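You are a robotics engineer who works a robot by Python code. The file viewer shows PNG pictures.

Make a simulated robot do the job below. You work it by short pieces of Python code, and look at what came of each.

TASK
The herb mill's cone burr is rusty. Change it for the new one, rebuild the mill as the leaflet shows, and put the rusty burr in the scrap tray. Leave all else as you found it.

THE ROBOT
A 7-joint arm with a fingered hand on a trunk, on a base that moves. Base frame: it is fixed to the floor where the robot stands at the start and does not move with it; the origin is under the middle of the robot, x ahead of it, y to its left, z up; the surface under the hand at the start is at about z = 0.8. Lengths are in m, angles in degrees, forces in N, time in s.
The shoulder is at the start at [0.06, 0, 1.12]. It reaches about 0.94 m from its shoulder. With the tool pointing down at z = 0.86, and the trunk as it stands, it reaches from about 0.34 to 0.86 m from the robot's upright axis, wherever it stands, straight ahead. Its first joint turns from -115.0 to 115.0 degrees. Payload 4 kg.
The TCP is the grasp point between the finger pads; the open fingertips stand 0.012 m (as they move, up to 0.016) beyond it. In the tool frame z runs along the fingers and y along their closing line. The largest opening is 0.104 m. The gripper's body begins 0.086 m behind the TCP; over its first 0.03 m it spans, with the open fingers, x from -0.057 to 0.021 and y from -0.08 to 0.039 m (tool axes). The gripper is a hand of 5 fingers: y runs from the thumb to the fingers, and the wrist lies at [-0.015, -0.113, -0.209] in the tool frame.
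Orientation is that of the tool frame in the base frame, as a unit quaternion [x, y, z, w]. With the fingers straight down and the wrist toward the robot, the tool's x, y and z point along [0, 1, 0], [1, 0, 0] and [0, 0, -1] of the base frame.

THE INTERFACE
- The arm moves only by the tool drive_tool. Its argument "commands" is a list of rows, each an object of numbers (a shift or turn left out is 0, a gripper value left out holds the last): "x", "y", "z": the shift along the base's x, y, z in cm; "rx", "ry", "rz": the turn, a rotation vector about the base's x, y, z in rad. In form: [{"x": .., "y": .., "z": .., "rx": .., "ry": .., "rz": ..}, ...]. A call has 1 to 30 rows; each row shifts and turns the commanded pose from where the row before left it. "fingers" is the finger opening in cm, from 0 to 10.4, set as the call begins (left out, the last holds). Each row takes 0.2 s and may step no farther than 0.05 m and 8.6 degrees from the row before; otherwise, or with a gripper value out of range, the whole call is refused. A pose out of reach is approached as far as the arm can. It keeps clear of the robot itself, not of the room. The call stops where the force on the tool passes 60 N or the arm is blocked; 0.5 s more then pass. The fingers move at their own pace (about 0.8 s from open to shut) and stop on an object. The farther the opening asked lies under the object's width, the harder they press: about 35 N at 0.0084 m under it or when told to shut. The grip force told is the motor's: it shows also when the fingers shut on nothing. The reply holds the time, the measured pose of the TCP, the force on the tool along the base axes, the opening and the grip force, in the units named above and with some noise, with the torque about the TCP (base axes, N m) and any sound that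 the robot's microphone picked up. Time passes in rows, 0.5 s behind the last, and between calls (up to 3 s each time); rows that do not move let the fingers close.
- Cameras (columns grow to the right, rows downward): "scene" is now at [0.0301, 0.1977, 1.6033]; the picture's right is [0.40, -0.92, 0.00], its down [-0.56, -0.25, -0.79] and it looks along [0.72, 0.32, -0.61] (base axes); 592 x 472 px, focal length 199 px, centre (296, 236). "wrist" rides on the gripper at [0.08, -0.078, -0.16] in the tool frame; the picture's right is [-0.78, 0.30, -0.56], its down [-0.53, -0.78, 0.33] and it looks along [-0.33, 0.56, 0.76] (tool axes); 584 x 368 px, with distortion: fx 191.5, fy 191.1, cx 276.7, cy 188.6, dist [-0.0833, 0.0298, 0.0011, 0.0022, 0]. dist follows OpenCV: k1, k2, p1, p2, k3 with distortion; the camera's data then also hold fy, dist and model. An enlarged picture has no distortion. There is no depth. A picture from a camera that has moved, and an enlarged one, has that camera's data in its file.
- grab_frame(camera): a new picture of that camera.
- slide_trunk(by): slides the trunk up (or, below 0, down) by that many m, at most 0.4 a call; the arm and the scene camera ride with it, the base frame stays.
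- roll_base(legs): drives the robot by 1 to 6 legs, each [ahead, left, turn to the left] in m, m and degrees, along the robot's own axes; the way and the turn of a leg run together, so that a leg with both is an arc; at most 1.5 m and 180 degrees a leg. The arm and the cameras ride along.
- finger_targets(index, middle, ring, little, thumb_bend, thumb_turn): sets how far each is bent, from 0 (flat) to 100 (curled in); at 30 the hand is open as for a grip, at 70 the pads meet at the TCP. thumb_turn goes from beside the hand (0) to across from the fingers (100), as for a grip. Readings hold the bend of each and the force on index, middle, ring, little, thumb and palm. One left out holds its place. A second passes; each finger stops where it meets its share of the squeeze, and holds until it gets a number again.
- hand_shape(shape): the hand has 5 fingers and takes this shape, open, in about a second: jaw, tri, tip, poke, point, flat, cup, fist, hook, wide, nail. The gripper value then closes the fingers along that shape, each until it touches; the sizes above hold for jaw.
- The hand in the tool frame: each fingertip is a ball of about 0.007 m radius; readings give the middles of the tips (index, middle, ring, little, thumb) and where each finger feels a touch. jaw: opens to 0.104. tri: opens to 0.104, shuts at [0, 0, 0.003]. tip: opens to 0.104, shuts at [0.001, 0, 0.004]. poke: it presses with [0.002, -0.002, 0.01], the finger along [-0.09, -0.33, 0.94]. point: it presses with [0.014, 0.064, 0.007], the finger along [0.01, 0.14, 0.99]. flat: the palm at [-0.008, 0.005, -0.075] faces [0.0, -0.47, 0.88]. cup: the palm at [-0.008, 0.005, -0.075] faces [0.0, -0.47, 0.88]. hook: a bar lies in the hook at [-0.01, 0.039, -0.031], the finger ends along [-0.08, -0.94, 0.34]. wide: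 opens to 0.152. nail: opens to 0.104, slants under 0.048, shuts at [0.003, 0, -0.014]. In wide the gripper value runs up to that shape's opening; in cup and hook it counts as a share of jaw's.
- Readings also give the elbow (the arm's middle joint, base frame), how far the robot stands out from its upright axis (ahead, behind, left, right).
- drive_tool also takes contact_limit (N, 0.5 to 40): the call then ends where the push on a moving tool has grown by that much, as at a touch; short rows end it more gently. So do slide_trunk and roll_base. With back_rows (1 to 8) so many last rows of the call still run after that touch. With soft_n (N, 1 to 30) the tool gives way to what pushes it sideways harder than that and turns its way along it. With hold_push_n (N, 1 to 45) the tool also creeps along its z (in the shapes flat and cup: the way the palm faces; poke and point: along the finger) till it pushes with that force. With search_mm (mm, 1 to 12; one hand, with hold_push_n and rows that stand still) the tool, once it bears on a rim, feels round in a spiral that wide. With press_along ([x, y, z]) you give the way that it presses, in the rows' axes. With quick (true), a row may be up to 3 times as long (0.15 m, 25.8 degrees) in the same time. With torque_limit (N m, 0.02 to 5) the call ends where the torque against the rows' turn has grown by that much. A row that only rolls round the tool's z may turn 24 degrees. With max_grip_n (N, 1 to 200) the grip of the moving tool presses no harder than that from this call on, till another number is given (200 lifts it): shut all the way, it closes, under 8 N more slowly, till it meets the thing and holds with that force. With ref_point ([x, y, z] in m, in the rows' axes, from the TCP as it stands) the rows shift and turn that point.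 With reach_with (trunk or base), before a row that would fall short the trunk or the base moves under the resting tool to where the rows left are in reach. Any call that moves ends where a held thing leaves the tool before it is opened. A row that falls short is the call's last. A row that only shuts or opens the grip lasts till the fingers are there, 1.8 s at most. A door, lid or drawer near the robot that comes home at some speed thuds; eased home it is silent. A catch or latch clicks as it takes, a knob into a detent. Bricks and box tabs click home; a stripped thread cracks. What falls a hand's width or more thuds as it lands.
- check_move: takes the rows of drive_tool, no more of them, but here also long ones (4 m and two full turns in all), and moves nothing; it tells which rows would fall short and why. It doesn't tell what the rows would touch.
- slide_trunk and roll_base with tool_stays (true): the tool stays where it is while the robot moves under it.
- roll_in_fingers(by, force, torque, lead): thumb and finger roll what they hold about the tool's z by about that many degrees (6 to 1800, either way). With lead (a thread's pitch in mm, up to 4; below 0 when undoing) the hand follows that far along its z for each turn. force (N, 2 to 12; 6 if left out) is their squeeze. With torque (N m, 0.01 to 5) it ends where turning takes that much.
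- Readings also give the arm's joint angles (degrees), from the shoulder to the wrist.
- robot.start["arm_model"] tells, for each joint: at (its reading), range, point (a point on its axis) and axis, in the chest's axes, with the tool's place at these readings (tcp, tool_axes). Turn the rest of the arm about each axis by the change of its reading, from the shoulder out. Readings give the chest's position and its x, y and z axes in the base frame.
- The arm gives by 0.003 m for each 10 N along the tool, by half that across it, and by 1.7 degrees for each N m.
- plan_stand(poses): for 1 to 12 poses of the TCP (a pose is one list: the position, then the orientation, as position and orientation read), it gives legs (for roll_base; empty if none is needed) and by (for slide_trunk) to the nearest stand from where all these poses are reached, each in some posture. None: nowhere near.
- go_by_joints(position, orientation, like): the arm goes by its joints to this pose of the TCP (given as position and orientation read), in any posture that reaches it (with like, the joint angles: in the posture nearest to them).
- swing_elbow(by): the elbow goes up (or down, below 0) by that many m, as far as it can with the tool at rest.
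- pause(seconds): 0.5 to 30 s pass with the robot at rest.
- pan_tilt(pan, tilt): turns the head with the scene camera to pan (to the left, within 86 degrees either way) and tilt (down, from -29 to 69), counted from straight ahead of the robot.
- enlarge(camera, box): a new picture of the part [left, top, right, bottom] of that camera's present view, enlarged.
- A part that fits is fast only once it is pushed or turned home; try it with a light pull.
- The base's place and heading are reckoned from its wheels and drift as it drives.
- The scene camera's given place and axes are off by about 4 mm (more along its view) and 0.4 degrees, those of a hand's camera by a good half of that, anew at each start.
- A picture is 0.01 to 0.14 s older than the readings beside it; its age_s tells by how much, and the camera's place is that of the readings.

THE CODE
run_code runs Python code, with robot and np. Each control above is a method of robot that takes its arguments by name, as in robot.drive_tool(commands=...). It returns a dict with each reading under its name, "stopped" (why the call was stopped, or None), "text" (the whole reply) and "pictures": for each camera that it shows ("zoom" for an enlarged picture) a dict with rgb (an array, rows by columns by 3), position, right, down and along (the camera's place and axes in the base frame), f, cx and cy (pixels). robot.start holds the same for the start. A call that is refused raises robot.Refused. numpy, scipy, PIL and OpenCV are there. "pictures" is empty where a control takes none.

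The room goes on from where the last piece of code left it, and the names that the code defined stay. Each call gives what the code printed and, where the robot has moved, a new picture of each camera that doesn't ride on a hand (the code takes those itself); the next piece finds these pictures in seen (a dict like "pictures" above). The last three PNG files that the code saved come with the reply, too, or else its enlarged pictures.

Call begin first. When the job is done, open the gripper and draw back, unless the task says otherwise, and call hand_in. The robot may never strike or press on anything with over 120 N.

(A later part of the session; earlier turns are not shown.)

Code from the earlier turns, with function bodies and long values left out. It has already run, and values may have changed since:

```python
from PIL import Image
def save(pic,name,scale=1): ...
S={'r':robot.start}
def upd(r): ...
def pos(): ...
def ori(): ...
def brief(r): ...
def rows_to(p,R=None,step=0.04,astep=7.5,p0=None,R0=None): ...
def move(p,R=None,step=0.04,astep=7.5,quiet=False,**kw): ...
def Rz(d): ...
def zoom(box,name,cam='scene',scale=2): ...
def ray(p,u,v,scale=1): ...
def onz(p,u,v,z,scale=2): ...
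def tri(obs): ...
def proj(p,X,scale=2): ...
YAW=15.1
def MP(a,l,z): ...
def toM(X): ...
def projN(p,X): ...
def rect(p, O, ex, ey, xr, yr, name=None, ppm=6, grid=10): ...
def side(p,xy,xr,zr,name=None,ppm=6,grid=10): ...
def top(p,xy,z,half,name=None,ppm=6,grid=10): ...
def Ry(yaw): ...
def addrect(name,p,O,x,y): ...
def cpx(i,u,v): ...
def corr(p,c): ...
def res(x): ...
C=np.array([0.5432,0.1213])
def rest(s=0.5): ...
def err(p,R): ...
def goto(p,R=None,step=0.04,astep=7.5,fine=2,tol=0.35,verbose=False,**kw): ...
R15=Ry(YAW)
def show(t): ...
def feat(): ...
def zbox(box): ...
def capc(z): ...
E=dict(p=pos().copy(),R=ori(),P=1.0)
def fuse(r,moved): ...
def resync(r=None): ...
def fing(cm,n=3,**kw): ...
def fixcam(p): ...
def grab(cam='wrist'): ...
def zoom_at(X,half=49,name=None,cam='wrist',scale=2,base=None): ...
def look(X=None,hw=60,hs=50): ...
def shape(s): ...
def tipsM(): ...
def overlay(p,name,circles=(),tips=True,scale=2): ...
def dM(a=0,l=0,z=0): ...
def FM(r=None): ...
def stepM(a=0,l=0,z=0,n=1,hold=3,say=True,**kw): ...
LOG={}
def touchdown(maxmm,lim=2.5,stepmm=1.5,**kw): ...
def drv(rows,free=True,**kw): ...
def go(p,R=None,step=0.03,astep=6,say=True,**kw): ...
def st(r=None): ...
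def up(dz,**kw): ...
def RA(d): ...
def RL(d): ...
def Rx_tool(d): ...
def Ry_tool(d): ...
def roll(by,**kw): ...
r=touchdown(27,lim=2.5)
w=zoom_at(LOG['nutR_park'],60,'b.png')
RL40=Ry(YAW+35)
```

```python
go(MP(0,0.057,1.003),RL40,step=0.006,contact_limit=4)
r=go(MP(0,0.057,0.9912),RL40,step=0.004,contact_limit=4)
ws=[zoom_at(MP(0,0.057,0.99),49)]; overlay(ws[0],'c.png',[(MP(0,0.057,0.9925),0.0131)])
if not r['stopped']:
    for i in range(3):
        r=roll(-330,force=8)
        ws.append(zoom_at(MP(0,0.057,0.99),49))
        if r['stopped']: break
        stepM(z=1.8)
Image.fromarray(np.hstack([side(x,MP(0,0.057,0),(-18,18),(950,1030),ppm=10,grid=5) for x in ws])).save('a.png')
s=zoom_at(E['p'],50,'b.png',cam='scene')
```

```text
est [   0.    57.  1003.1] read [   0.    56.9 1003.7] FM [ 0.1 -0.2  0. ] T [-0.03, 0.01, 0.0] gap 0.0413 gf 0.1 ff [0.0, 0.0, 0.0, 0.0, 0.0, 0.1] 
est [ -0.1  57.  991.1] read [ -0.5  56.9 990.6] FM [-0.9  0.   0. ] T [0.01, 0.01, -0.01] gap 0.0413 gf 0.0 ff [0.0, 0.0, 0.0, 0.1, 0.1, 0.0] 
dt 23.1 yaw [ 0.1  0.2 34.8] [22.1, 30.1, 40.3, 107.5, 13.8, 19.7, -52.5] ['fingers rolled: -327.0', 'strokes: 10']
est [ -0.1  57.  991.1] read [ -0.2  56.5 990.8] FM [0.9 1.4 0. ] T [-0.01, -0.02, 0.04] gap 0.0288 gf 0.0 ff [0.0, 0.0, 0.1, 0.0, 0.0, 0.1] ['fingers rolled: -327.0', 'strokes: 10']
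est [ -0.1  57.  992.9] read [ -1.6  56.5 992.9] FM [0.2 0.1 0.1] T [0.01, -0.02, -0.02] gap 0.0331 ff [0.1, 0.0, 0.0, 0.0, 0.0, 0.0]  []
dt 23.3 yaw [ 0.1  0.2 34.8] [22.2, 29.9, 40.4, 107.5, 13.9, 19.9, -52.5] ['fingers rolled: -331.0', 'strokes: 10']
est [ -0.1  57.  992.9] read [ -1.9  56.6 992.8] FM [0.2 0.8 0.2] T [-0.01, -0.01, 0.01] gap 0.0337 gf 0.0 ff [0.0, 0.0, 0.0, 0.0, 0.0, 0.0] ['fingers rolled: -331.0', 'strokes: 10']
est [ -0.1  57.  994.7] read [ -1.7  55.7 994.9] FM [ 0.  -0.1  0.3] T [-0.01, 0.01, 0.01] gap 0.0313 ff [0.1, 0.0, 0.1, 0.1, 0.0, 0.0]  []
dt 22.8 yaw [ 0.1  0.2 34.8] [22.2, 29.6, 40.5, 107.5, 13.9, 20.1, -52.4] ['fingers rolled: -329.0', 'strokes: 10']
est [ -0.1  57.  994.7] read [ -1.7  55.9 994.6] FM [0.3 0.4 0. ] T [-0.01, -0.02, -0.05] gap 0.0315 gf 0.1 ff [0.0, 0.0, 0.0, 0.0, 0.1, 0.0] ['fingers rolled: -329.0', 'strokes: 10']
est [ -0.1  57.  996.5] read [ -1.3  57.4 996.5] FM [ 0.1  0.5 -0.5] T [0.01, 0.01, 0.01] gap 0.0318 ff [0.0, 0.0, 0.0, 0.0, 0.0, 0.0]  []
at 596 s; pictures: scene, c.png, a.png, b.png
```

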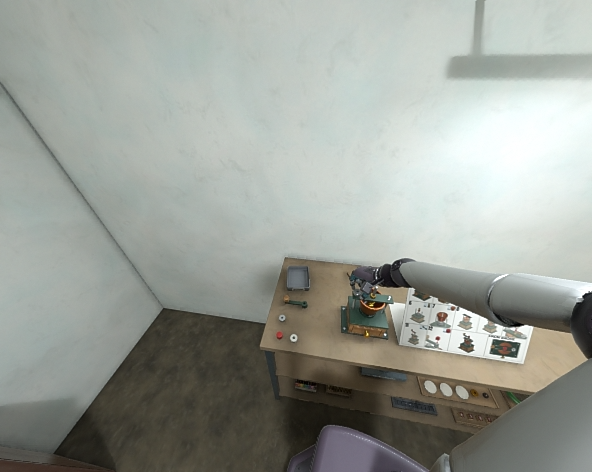

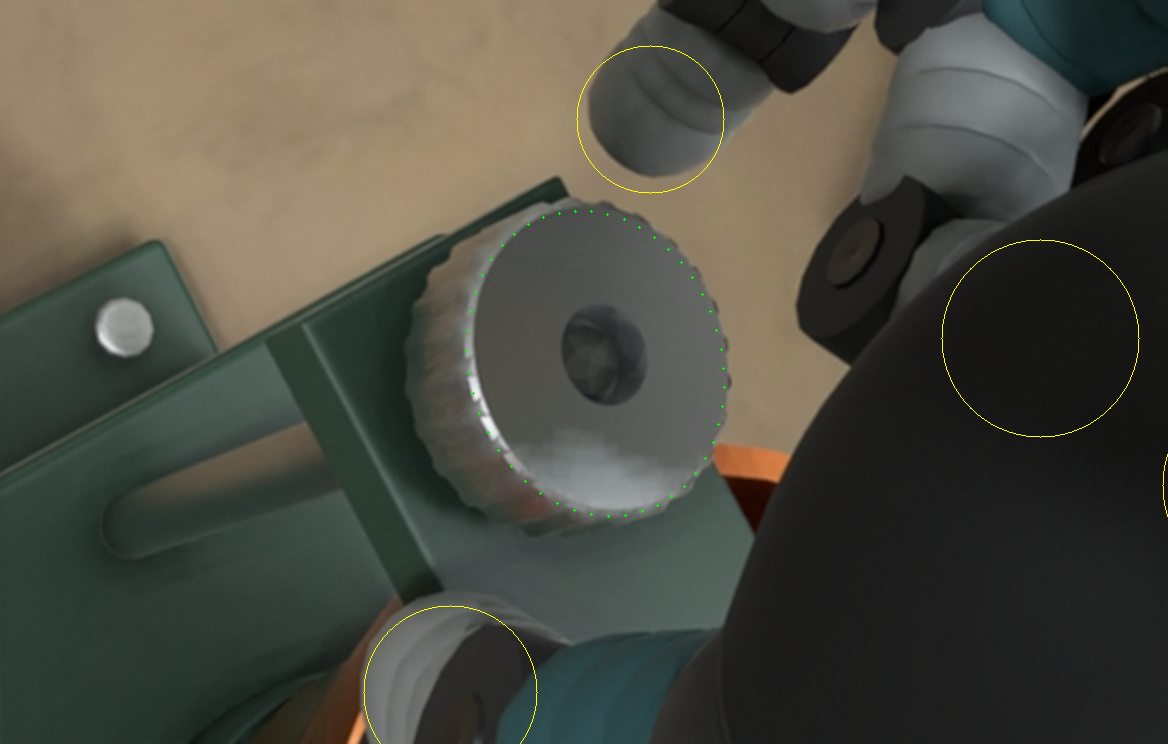

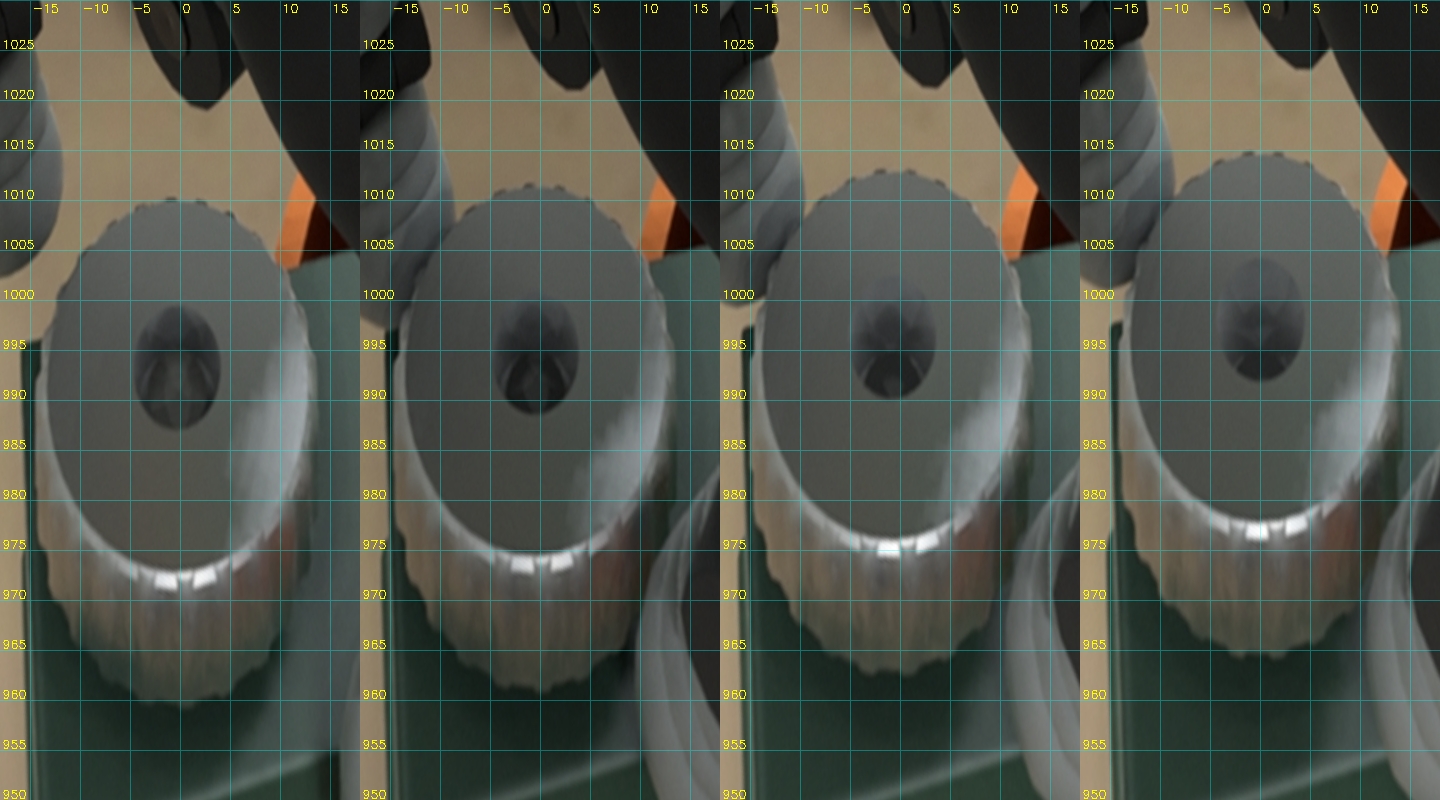

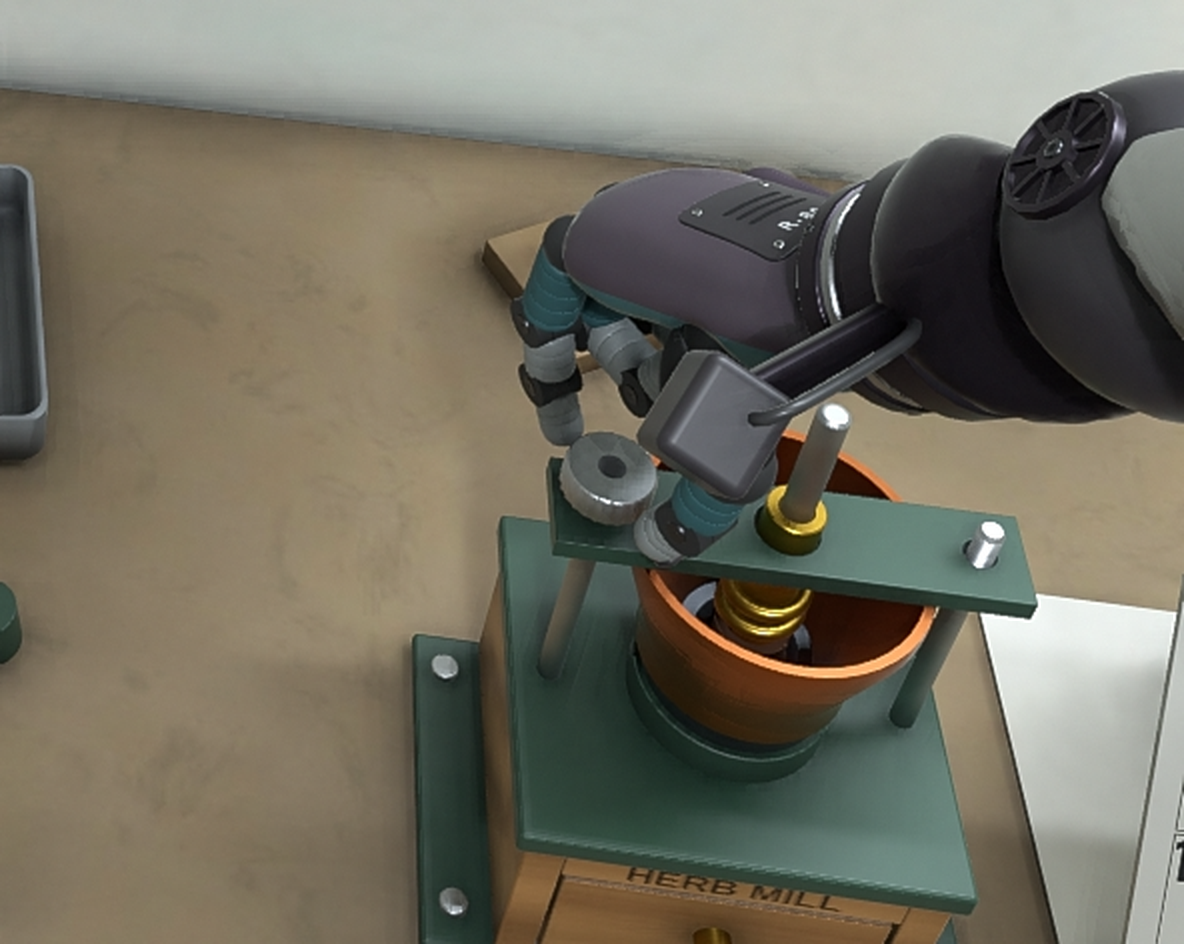

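```python
r=roll(-210,force=8)
fing(4.4,2)
go(MP(0,0.057,1.06),say=False); shape('tri'); fing(4.4,2)
pg=MP(0,0.057,0.9965)+RL40.apply([0,0.001,0])
go(pg+[0,0,0.025],say=False); r=go(pg,step=0.006,contact_limit=4)
r=fing(0,6,max_grip_n=12); st()
ok=True
for dz in [1,1,1,1,2,4]:
    r=stepM(z=dz)
    if FM()[2]<-3.5: ok=False; break
if ok: stepM(z=20,n=4)
w=zoom_at(E['p']-[0,0,0.02],49,'a.png'); LOG['nutL_take']=dict(z=0.9965,pic=w)
```

```text
dt 15.1 yaw [ 0.1  0.2 34.8] [22.2, 29.4, 40.5, 107.3, 14.0, 20.4, -52.3] ['fingers rolled: -210.0', 'strokes: 6']
est [ -0.1  57.  996.5] read [ -1.   57.4 996.8] FM [0.6 0.9 0.2] T [0.0, 0.0, 0.03] gap 0.033 gf 0.0 ff [0.0, 0.0, 0.1, 0.0, 0.0, 0.0] ['fingers rolled: -210.0', 'strokes: 6']
est [  0.7  57.6 996.5] read [  0.   57.6 996.5] FM [-0.5  0.1  0.2] T [0.01, 0.02, 0.01] gap 0.0414 gf 0.0 ff [0.0, 0.0, 0.0, 0.1, 0.1, 0.1] 
est [  0.7  57.6 996.5] read [  0.2  57.4 996.4] FM [0.  0.5 0. ] T [0.0, 0.02, -0.02] gap 0.0181 gf 8.2 ff [3.7, 4.7, 0.0, 0.0, 7.7, 0.1] 
est [  0.7  57.6 997.5] read [ -0.2  56.9 996. ] FM [-0.2  0.8 -0.4] T [0.02, 0.04, -0.01] gap 0.0181 ff [3.6, 4.7, 0.1, 0.1, 7.9, 0.0]  []
est [  0.7  57.6 998.5] read [ -0.5  56.8 999.2] FM [ 0.1  1.4 -1. ] T [0.02, 0.0, -0.01] gap 0.0181 ff [4.0, 4.8, 0.1, 0.0, 7.6, 0.0]  []
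est [  0.7  57.6 999.5] read [ -0.5  56.8 999.7] FM [ 0.   1.3 -0.8] T [0.0, -0.01, -0.01] gap 0.0181 ff [3.9, 4.7, 0.0, 0.1, 7.8, 0.1]  []
est [   0.7   57.6 1000.5] read [  0.2  56.3 999. ] FM [ 0.1  0.9 -0.7] T [0.05, 0.03, -0.04] gap 0.0181 ff [3.7, 4.7, 0.0, 0.0, 7.7, 0.0]  []
est [   0.7   57.6 1002.5] read [   0.4   56.  1002.8] FM [-0.1  0.7 -0.6] T [0.01, 0.0, 0.01] gap 0.0181 ff [3.6, 4.6, 0.0, 0.0, 7.7, 0.0]  []
est [   0.7   57.6 1006.5] read [  -0.4   57.  1005.5] FM [ 0.   0.  -0.5] T [-0.01, 0.01, -0.01] gap 0.0183 ff [4.0, 4.9, 0.1, 0.1, 8.1, 0.0]  []
est [   0.7   57.6 1026.5] read [   0.3   58.1 1027.7] FM [-0.1 -0.3 -0.1] T [0.04, 0.01, -0.02] gap 0.0183 ff [4.2, 5.4, 0.1, 0.0, 8.2, 0.1]  []
at 627 s; pictures: scene, a.png
```

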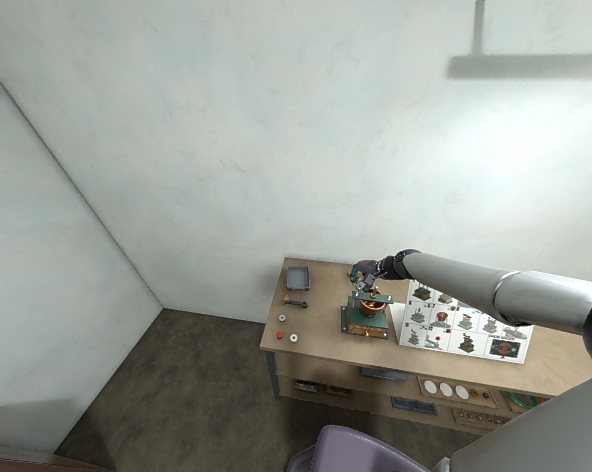

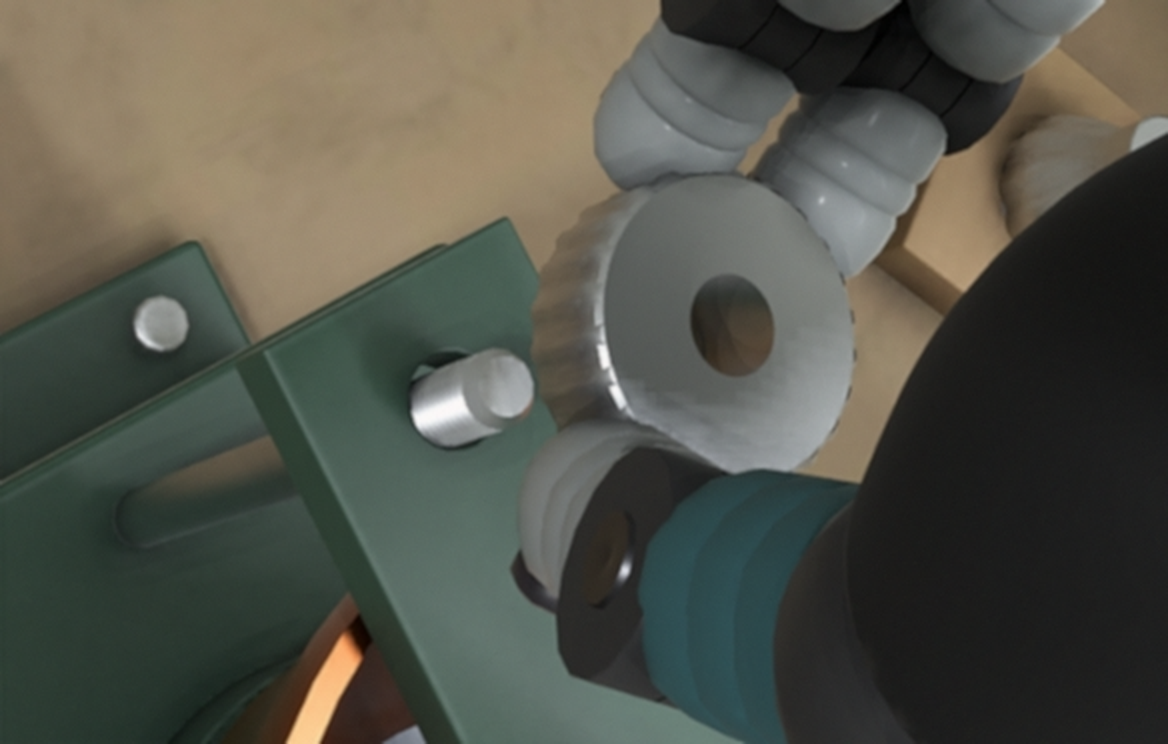

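```python
go(MP(0,0.057,1.075),say=False)
go(MP(-0.041,0.235,1.075),R15)
go(MP(-0.041,0.235,0.85),say=False); go(MP(-0.041,0.235,0.832),step=0.01)
r=touchdown(27,lim=2.5); rest(); st()
LOG['nutL_park']=E['p'].copy()
fing(4.2,4); up(0.012,step=0.006,say=False); up(0.07,step=0.02)
w=zoom_at(MP(-0.041,0.285,0.815),90)
top(w,MP(-0.041,0.285,0),0.8155,80,'c.png',ppm=6,grid=10)
go(MP(-0.04,0.235,1.08),say=False)
fing(5.2,2)
go(MP(0,0,1.08),R15)
for z in [1.05,1.03]: go(MP(0,0,z),R15,say=False)
w=zoom_at(MP(0,0,0.975),90); top(w,C,0.9775,80,'b.png',ppm=7,grid=10)
r=go(MP(0,0,0.977),step=0.006,contact_limit=3)
w=zoom_at(MP(0,0,0.975),90,'a.png')
```

```text
est [ -41.   234.6 1074.5] read [ -40.9  233.5 1073.1] FM [-0.3 -0.1 -0.2] T [-0.01, 0.03, 0.01] gap 0.0188 gf 10.7 ff [4.2, 6.2, 0.0, 0.0, 9.6, 0.0] 
est [-41.  234.5 832.2] read [-41.2 232.7 832.8] FM [ 0.1  0.2 -0.7] T [0.03, 0.0, 0.01] gap 0.0188 gf 11.2 ff [4.3, 6.5, 0.0, 0.0, 9.8, 0.0] 
est [-41.  234.5 814.8] read [-42.3 234.3 814.8] FM [0.3 0.7 0.5] T [0.02, 0.01, 0.0] gap 0.0186 gf 12.1 ff [4.1, 7.5, 0.0, 0.0, 11.2, 0.0] ['stopped in row 15: the force on the tool changed by as much as was asked; the commanded pose now lies on the r']
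est [-41.  234.5 814.8] read [-42.3 234.3 814.9] FM [-0.   0.3 -0.3] T [0.02, 0.07, 0.03] gap 0.0186 gf 11.5 ff [3.8, 7.4, 0.1, 0.0, 11.0, 0.0] 
est [-41.3 234.2 896.6] read [-40.5 233.2 896. ] FM [-0.1  0.  -0. ] T [0.04, 0.02, 0.02] gap 0.0413 gf 0.1 ff [0.1, 0.0, 0.1, 0.1, 0.0, 0.1] 
est [   0.1   -0.4 1080.1] read [   0.3   -1.4 1080.3] FM [ 0.2 -0.5 -0.3] T [0.03, 0.01, 0.03] gap 0.0501 gf 0.1 ff [0.1, 0.0, 0.0, 0.0, 0.0, 0.1] 
est [ -0.2   0.1 977.1] read [ -1.2   0.3 977.3] FM [0.4 1.1 0.1] T [-0.04, 0.02, 0.03] gap 0.0501 gf 0.0 ff [0.1, 0.0, 0.0, 0.0, 0.1, 0.0]
at 654 s; pictures: scene, c.png, b.png, a.png
```

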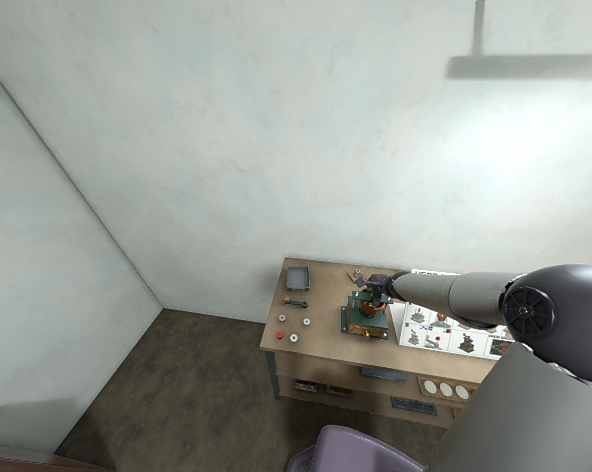

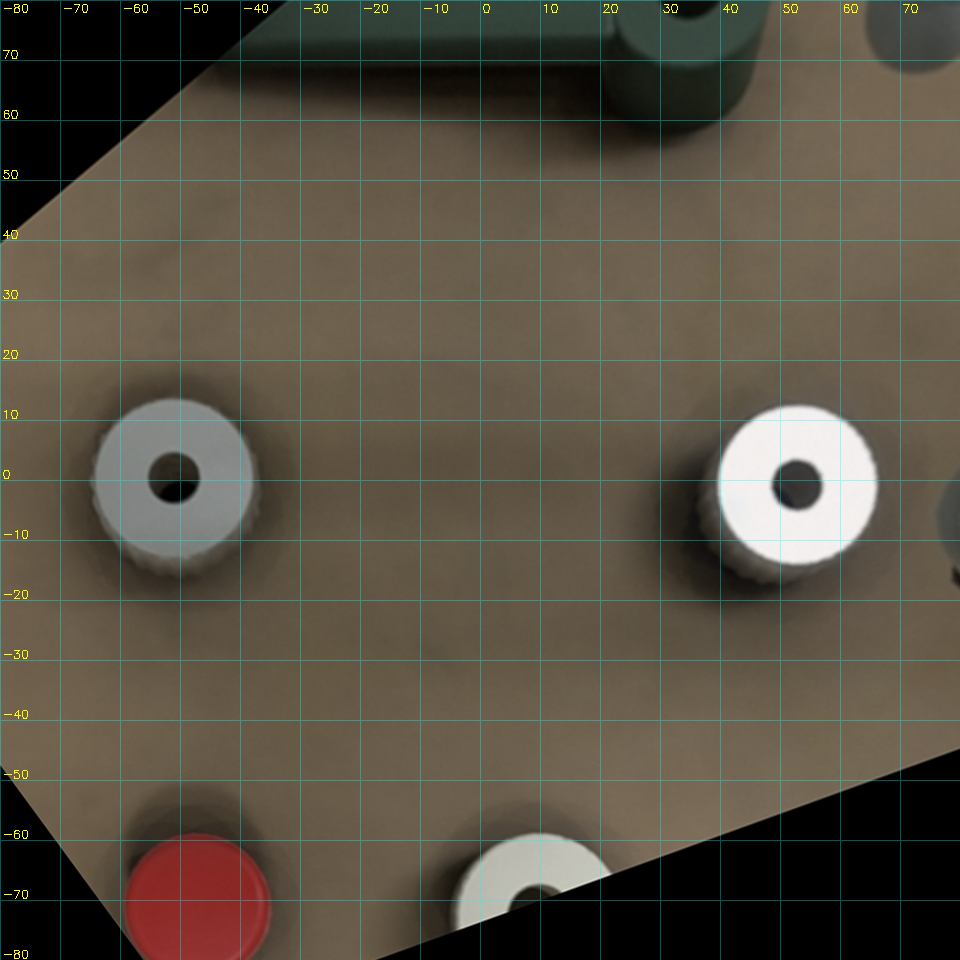

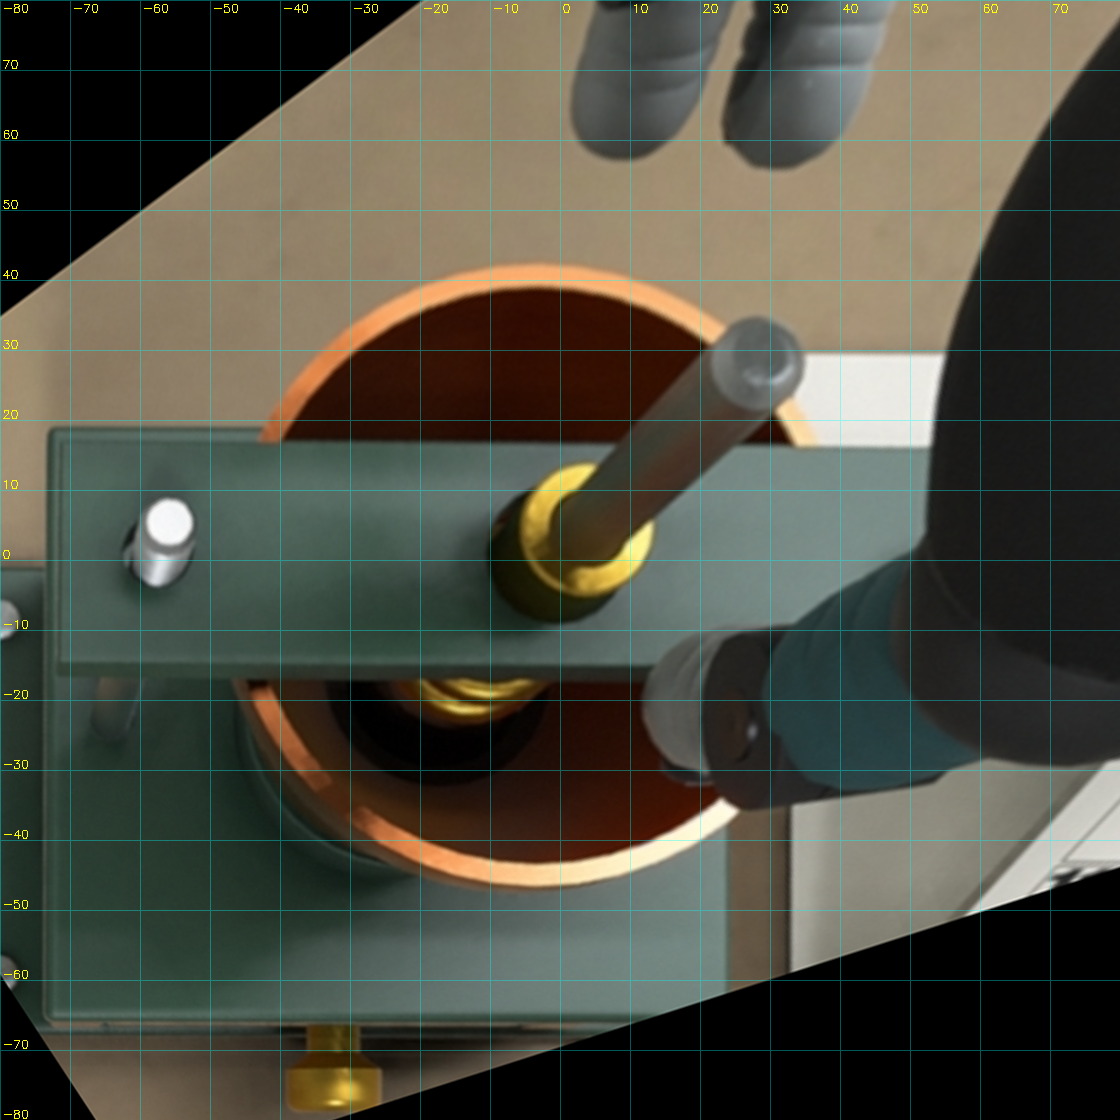

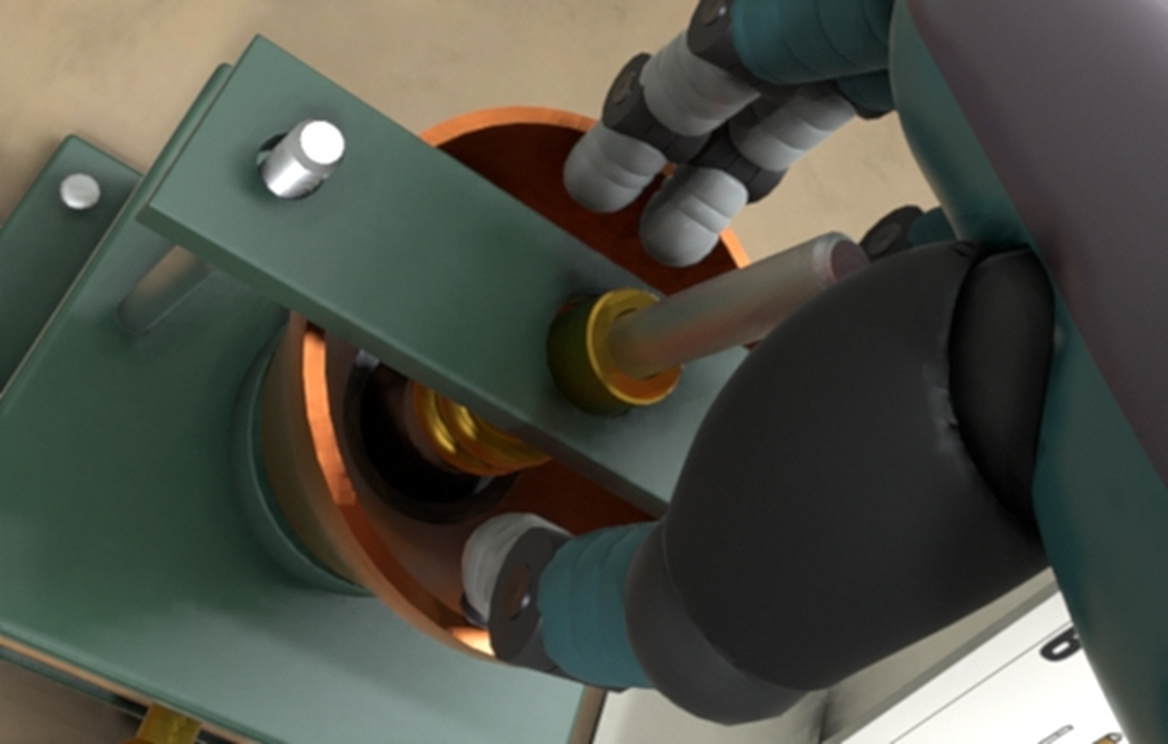

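```python
stepM(a=0.7)
r=fing(0,6,max_grip_n=14); st(); print(r['fingertips'],r.get('touch'))
w0=zoom_at(MP(0,0,0.975),90,'c.png')
ok=True
for dz in [1,2,3,4,5,5]:
    r=stepM(z=dz,n=2)
    if FM()[2]<-5: ok=False; break
w=zoom_at(MP(0,0,0.985),90,'a.png'); s=zoom_at(E['p'],50,'b.png',cam='scene')
```

```text
est [  0.5   0.1 977.1] read [  0.6   0.  977.1] FM [ 0.2  0.4 -0.2] T [0.0, -0.02, 0.01] gap 0.0501 ff [0.0, 0.1, 0.1, 0.0, 0.1, 0.0]  []
est [  0.5   0.1 977.1] read [  0.8   0.2 976.9] FM [ 1.  -0.1  0.1] T [0.03, 0.01, 0.04] gap 0.0255 gf 13.6 ff [6.8, 8.0, 0.1, 0.0, 13.1, 0.0] 
[[0.0088, 0.0194, 0.0039], [-0.0093, 0.0202, 0.004], [-0.0252, -0.0055, -0.0638], [-0.0363, -0.0066, -0.0685], [0.0, -0.0221, 0.0034]] [[0.0098, 0.0151, 0.0033], [-0.0086, 0.0144, 0.0042], None, None, [0.0004, -0.017, 0.0031]]
est [  0.5   0.1 978.1] read [  0.7   0.4 977.6] FM [ 1.7 -0.2 -0.7] T [0.0, -0.02, -0.02] gap 0.0254 ff [6.7, 7.8, 0.1, 0.0, 13.0, 0.1]  []
est [  0.5   0.1 980.1] read [  1.5   0.3 979.7] FM [ 1.  -0.4 -1.2] T [-0.02, 0.0, -0.03] gap 0.0252 ff [6.5, 7.7, 0.0, 0.1, 13.3, 0.0]  []
est [  0.5   0.1 983.1] read [  0.8  -0.7 984.1] FM [ 0.7  0.5 -1.2] T [0.0, -0.01, 0.04] gap 0.0252 ff [6.5, 7.7, 0.0, 0.0, 13.6, 0.0]  []
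est [  0.5   0.1 987.1] read [ -0.   -0.4 986.7] FM [ 0.1  0.  -1.3] T [-0.01, -0.01, -0.04] gap 0.0237 ff [6.4, 7.3, 0.1, 0.0, 13.2, 0.0]  []
est [  0.5   0.1 992.1] read [  0.9   0.6 992.1] FM [ 0.5 -0.  -1.2] T [-0.01, -0.03, 0.03] gap 0.0236 ff [6.5, 7.5, 0.0, 0.0, 13.1, 0.1]  []
est [  0.5   0.1 997.1] read [  0.7   1.4 998.2] FM [ 0.3 -0.3 -1.1] T [0.03, 0.0, -0.02] gap 0.0235 ff [6.2, 7.3, 0.1, 0.0, 13.5, 0.0]  []
at 664 s; pictures: scene, c.png, a.png, b.png
```

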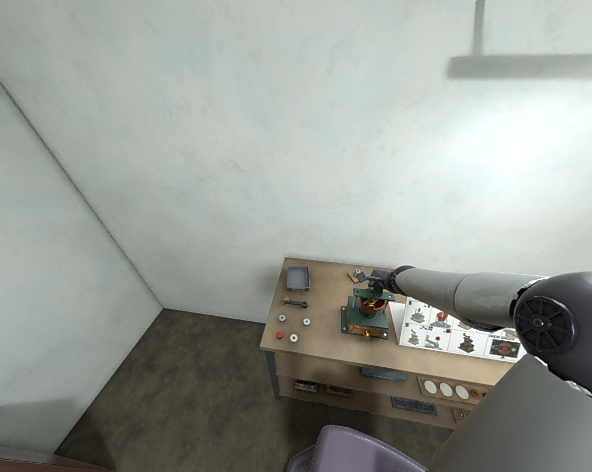

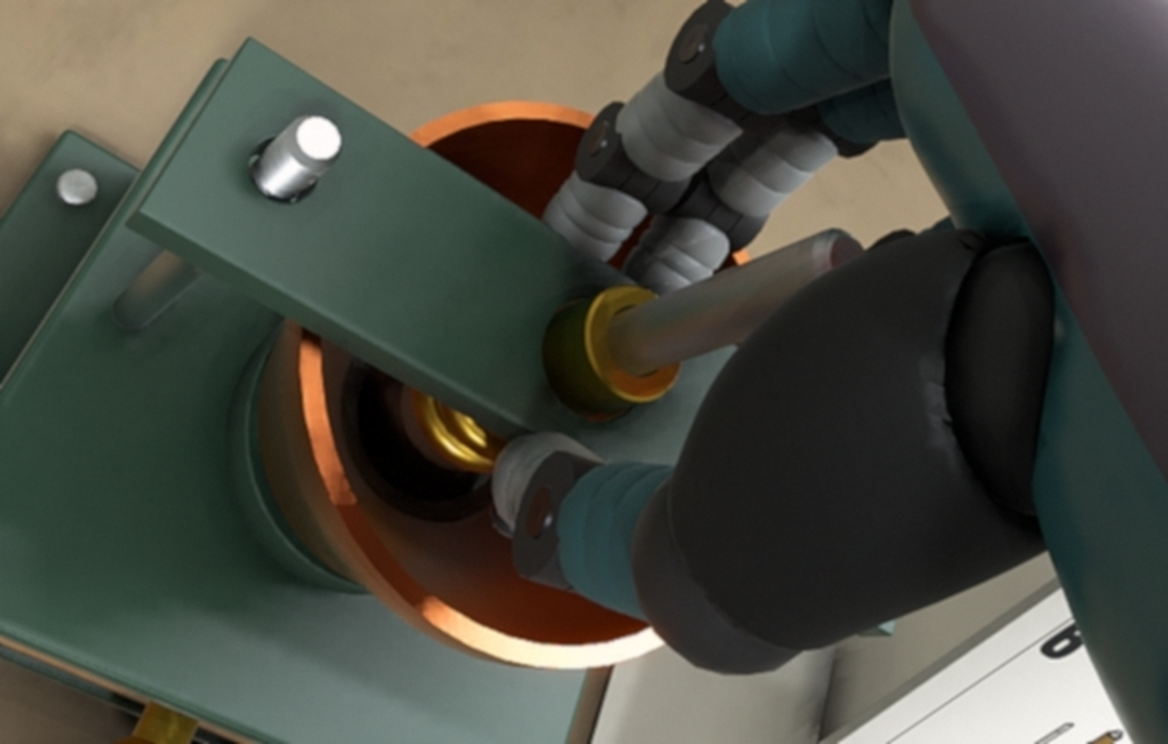

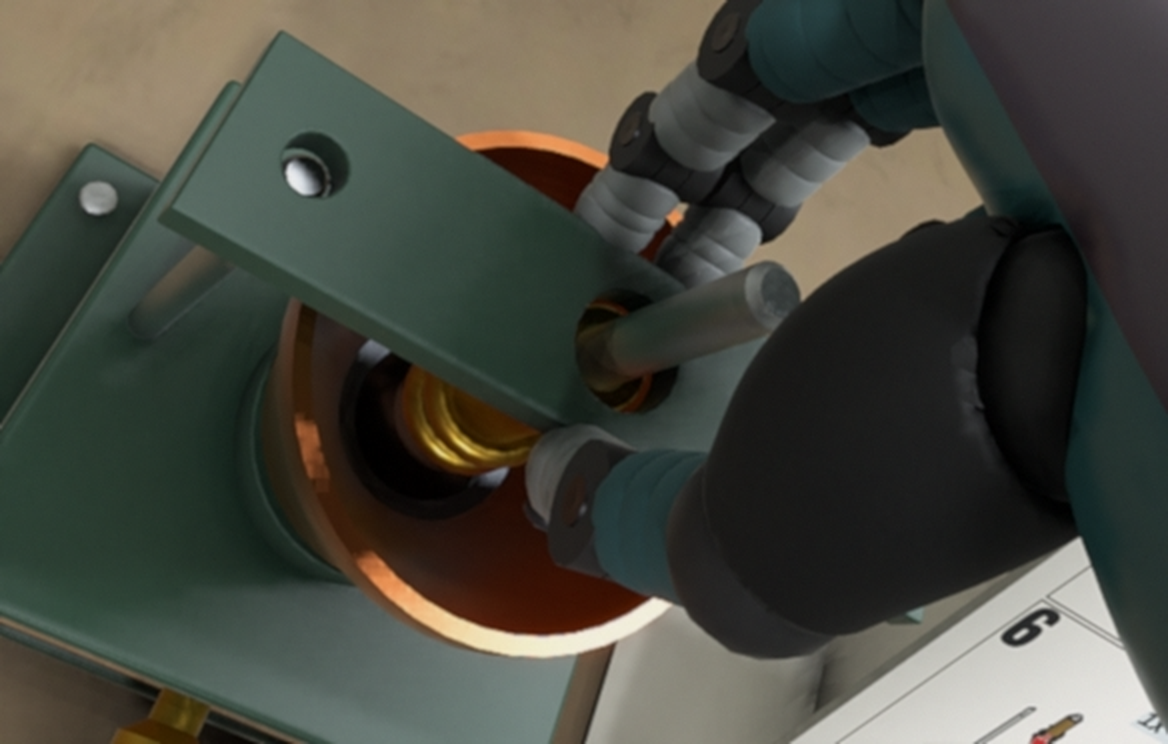

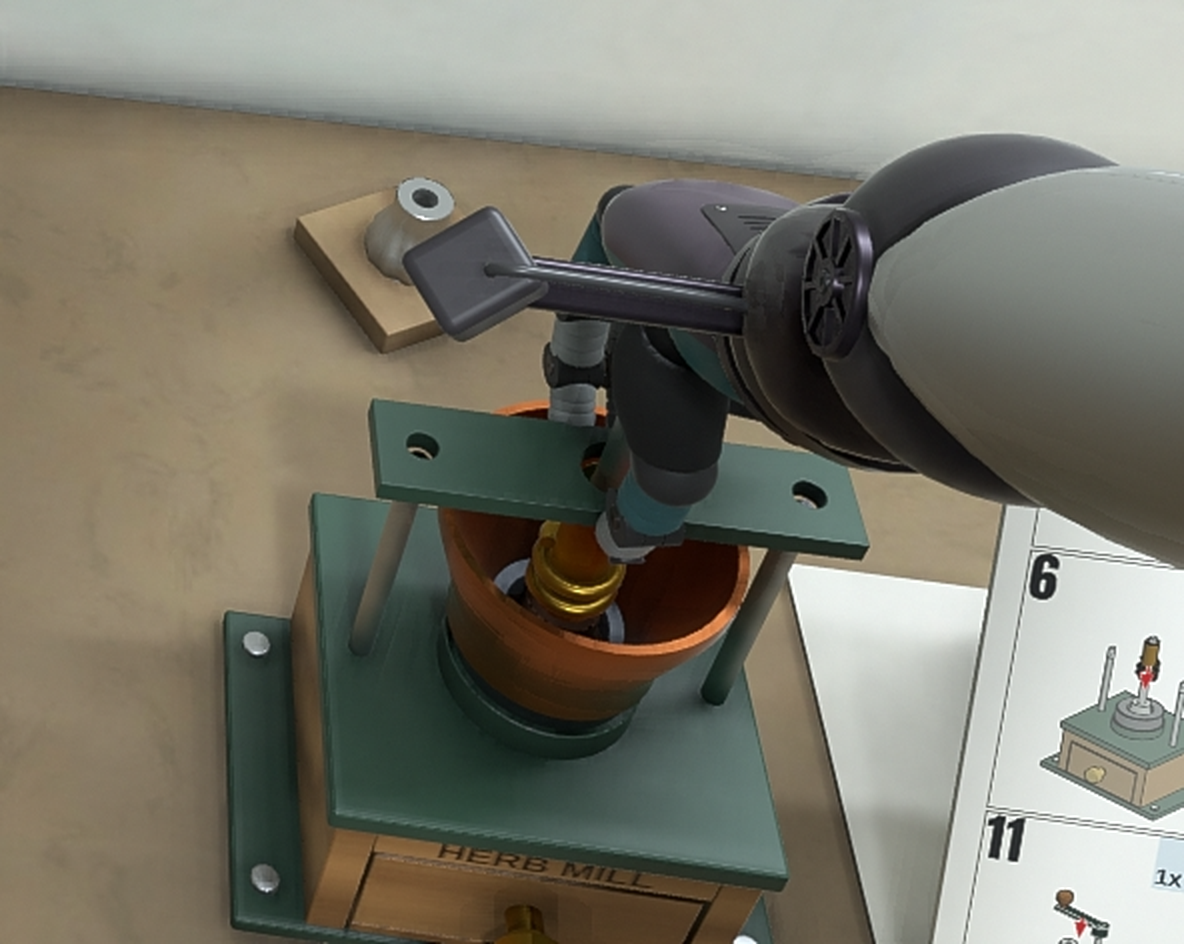

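```python
LOG['bridge_take']=dict(z=0.9771,pic=w)
go(MP(0.0005,0,1.07),step=0.006,contact_limit=4)
go(MP(-0.0395,0.284,1.07),step=0.02)
go(MP(-0.0395,0.284,0.86),step=0.02,say=False); go(MP(-0.0395,0.284,0.838),step=0.008)
r=touchdown(24,lim=3); rest(); st()
LOG['bridge_park']=E['p'].copy()
w=zoom_at(E['p'],90,'c.png')
fing(5.0,4); up(0.015,step=0.005,say=False); up(0.06,step=0.02)
w=zoom_at(LOG['bridge_park'],90); top(w,MP(-0.041,0.285,0),0.8235,85,'b.png',ppm=6,grid=10)
go(MP(-0.04,0.284,1.09),say=False)
go(MP(-0.01,-0.02,1.10))
w=zoom_at(MP(0,0,0.95),60,'a.png')
```

```text
est [   0.5   -0.  1070.2] read [   0.6   -0.2 1070.7] FM [-0.8  0.2 -0.6] T [-0.03, -0.01, -0.01] gap 0.024 gf 14.3 ff [6.7, 6.9, 0.1, 0.0, 13.6, 0.0] 
est [ -39.3  283.8 1070.5] read [ -38.8  283.3 1071.9] FM [-0.6  0.2 -0.5] T [-0.03, -0.01, 0.0] gap 0.024 gf 13.8 ff [6.6, 6.8, 0.0, 0.0, 13.4, 0.1] 
est [-39.5 284.1 838. ] read [-39.7 284.5 838.1] FM [ 0.  -0.2 -1.5] T [0.0, 0.01, -0.02] gap 0.024 gf 14.1 ff [6.3, 7.3, 0.0, 0.1, 13.6, 0.1] 
est [-39.5 284.1 824.4] read [-38.9 284.3 824.4] FM [-0.9 -0.8 -0.7] T [-0.05, -0.01, 0.02] gap 0.0233 gf 13.7 ff [7.1, 6.8, 0.1, 0.0, 13.8, 0.0] ['stopped in row 13: the force on the tool changed by as much as was asked; the commanded pose now lies on the r']
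est [-39.5 284.1 824.4] read [-40.4 283.3 824.5] FM [ 0.1 -0.3 -0.5] T [0.02, -0.02, 0.02] gap 0.0232 gf 13.6 ff [6.7, 7.1, 0.1, 0.1, 13.7, 0.0] 
est [-39.6 283.9 898.8] read [-39.  283.4 899. ] FM [ 0.  0. -0.] T [-0.01, 0.04, 0.0] gap 0.0502 gf 0.1 ff [0.1, 0.1, 0.0, 0.0, 0.1, 0.0] 
est [ -10.1  -20.1 1100.2] read [ -10.5  -20.4 1100.5] FM [-0.  -0.1  0.1] T [0.0, 0.02, 0.01] gap 0.0502 gf 0.0 ff [0.0, 0.0, 0.0, 0.0, 0.0, 0.1]
at 690 s; pictures: scene, c.png, b.png, a.png
```

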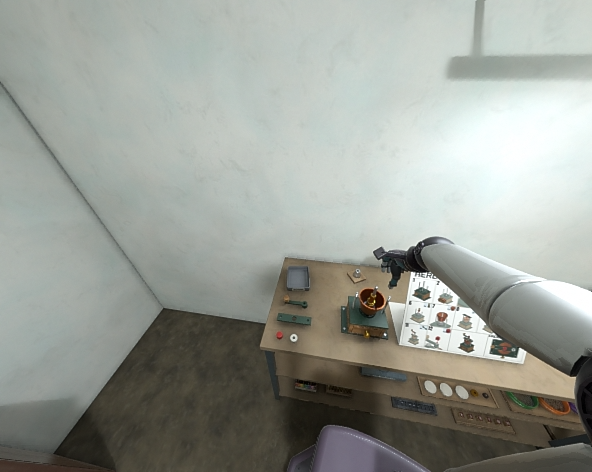

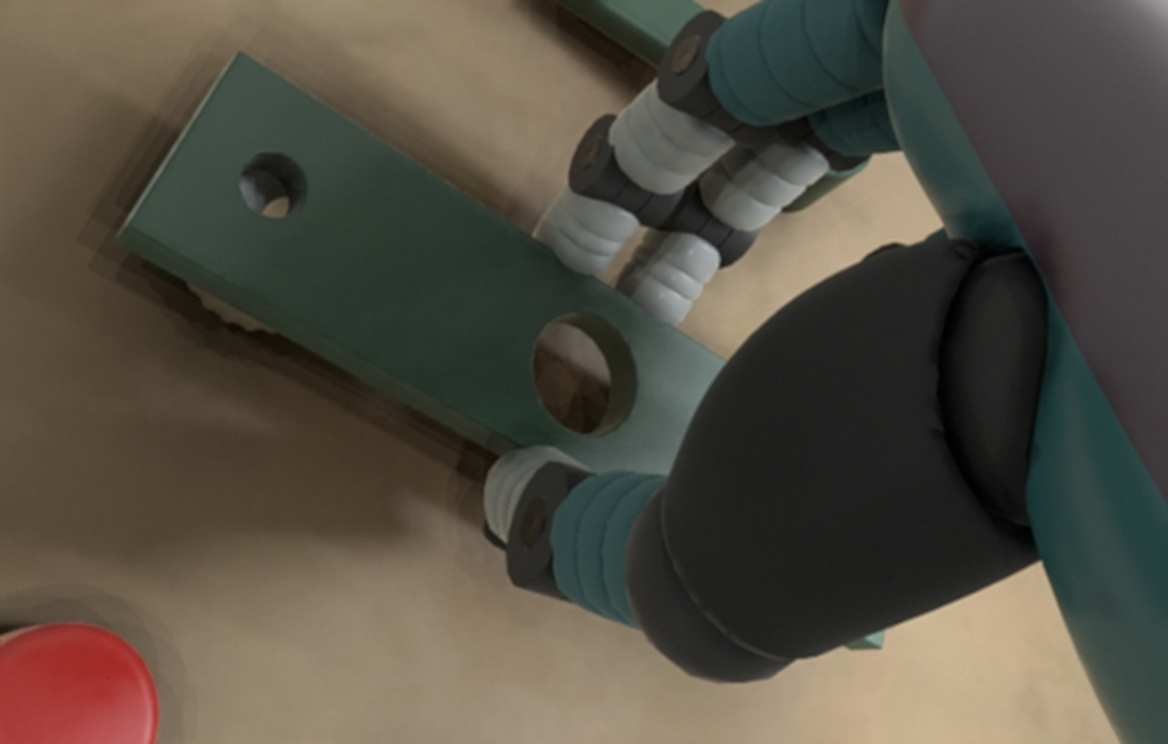

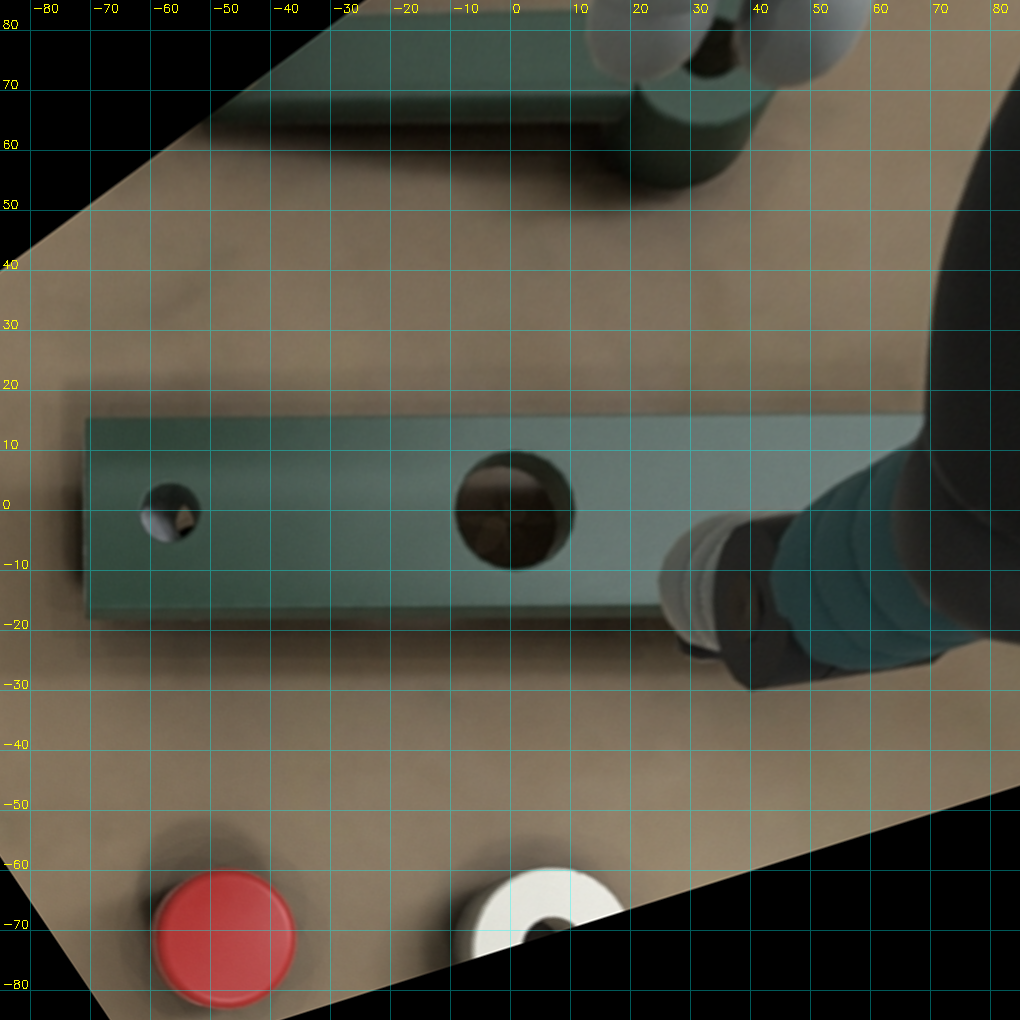

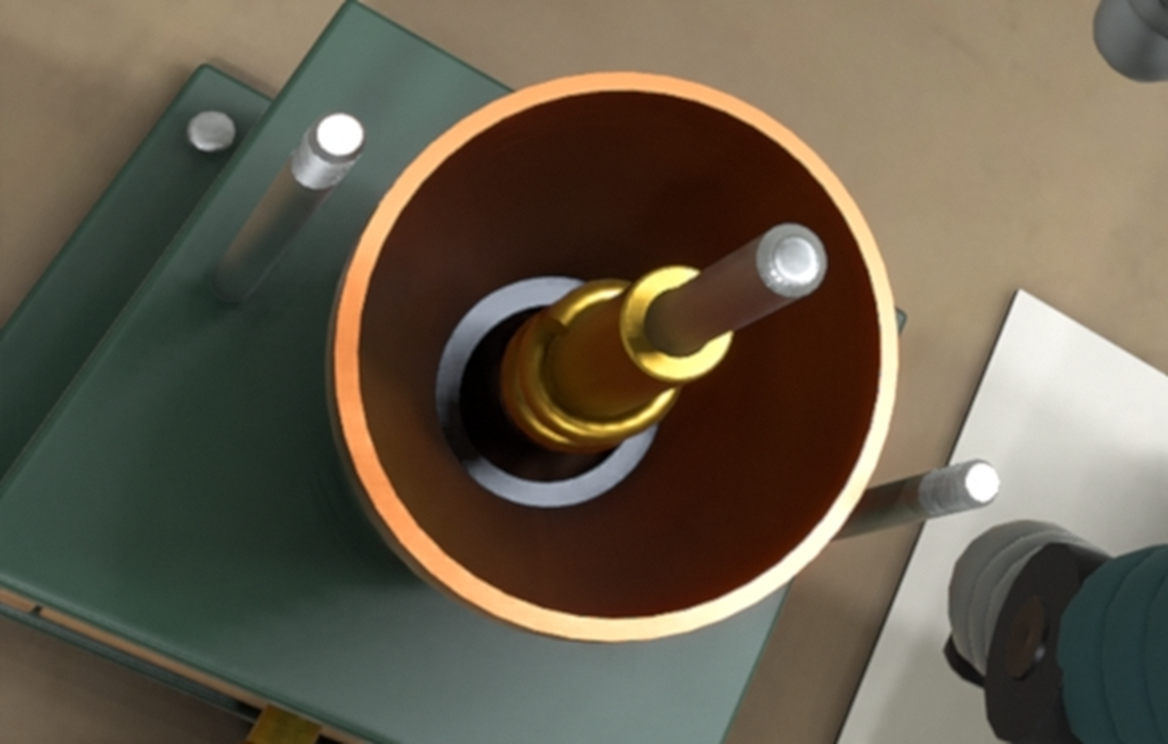

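```python
fing(10.4,3)
go(MP(0.0005,0,1.06),R15,say=False); go(MP(0.0005,0,1.01),say=False)
go(MP(0.0005,0,0.985),step=0.008,contact_limit=3)
r=go(MP(0.0005,0,0.9665),step=0.003,contact_limit=2.5); print(tipsM())
w=zoom_at(MP(0,0,0.965),100,'a.png'); s=zoom_at(E['p'],50,'b.png',cam='scene')
```

```text
est [  0.5  -0.1 985. ] read [  0.6  -0.7 984.8] FM [ 0.6 -0.1  0.5] T [0.0, 0.02, -0.01] gap 0.0968 gf 0.0 ff [0.1, 0.0, 0.0, 0.0, 0.0, 0.1] 
est [  0.4  -0.1 966.6] read [ -0.2  -0.5 966.9] FM [-0.3 -0.5  0.1] T [-0.01, -0.03, 0.02] gap 0.0968 gf 0.0 ff [0.0, 0.0, 0.1, 0.0, 0.0, 0.0] 
[[60.4, 9.1, 963.2], [59.6, -8.4, 963.2], [-6.5, -25.1, 1021.1], [-7.2, -36.0, 1028.3], [-59.7, 0.3, 964.4]]
at 703 s; pictures: scene, a.png, b.png
```

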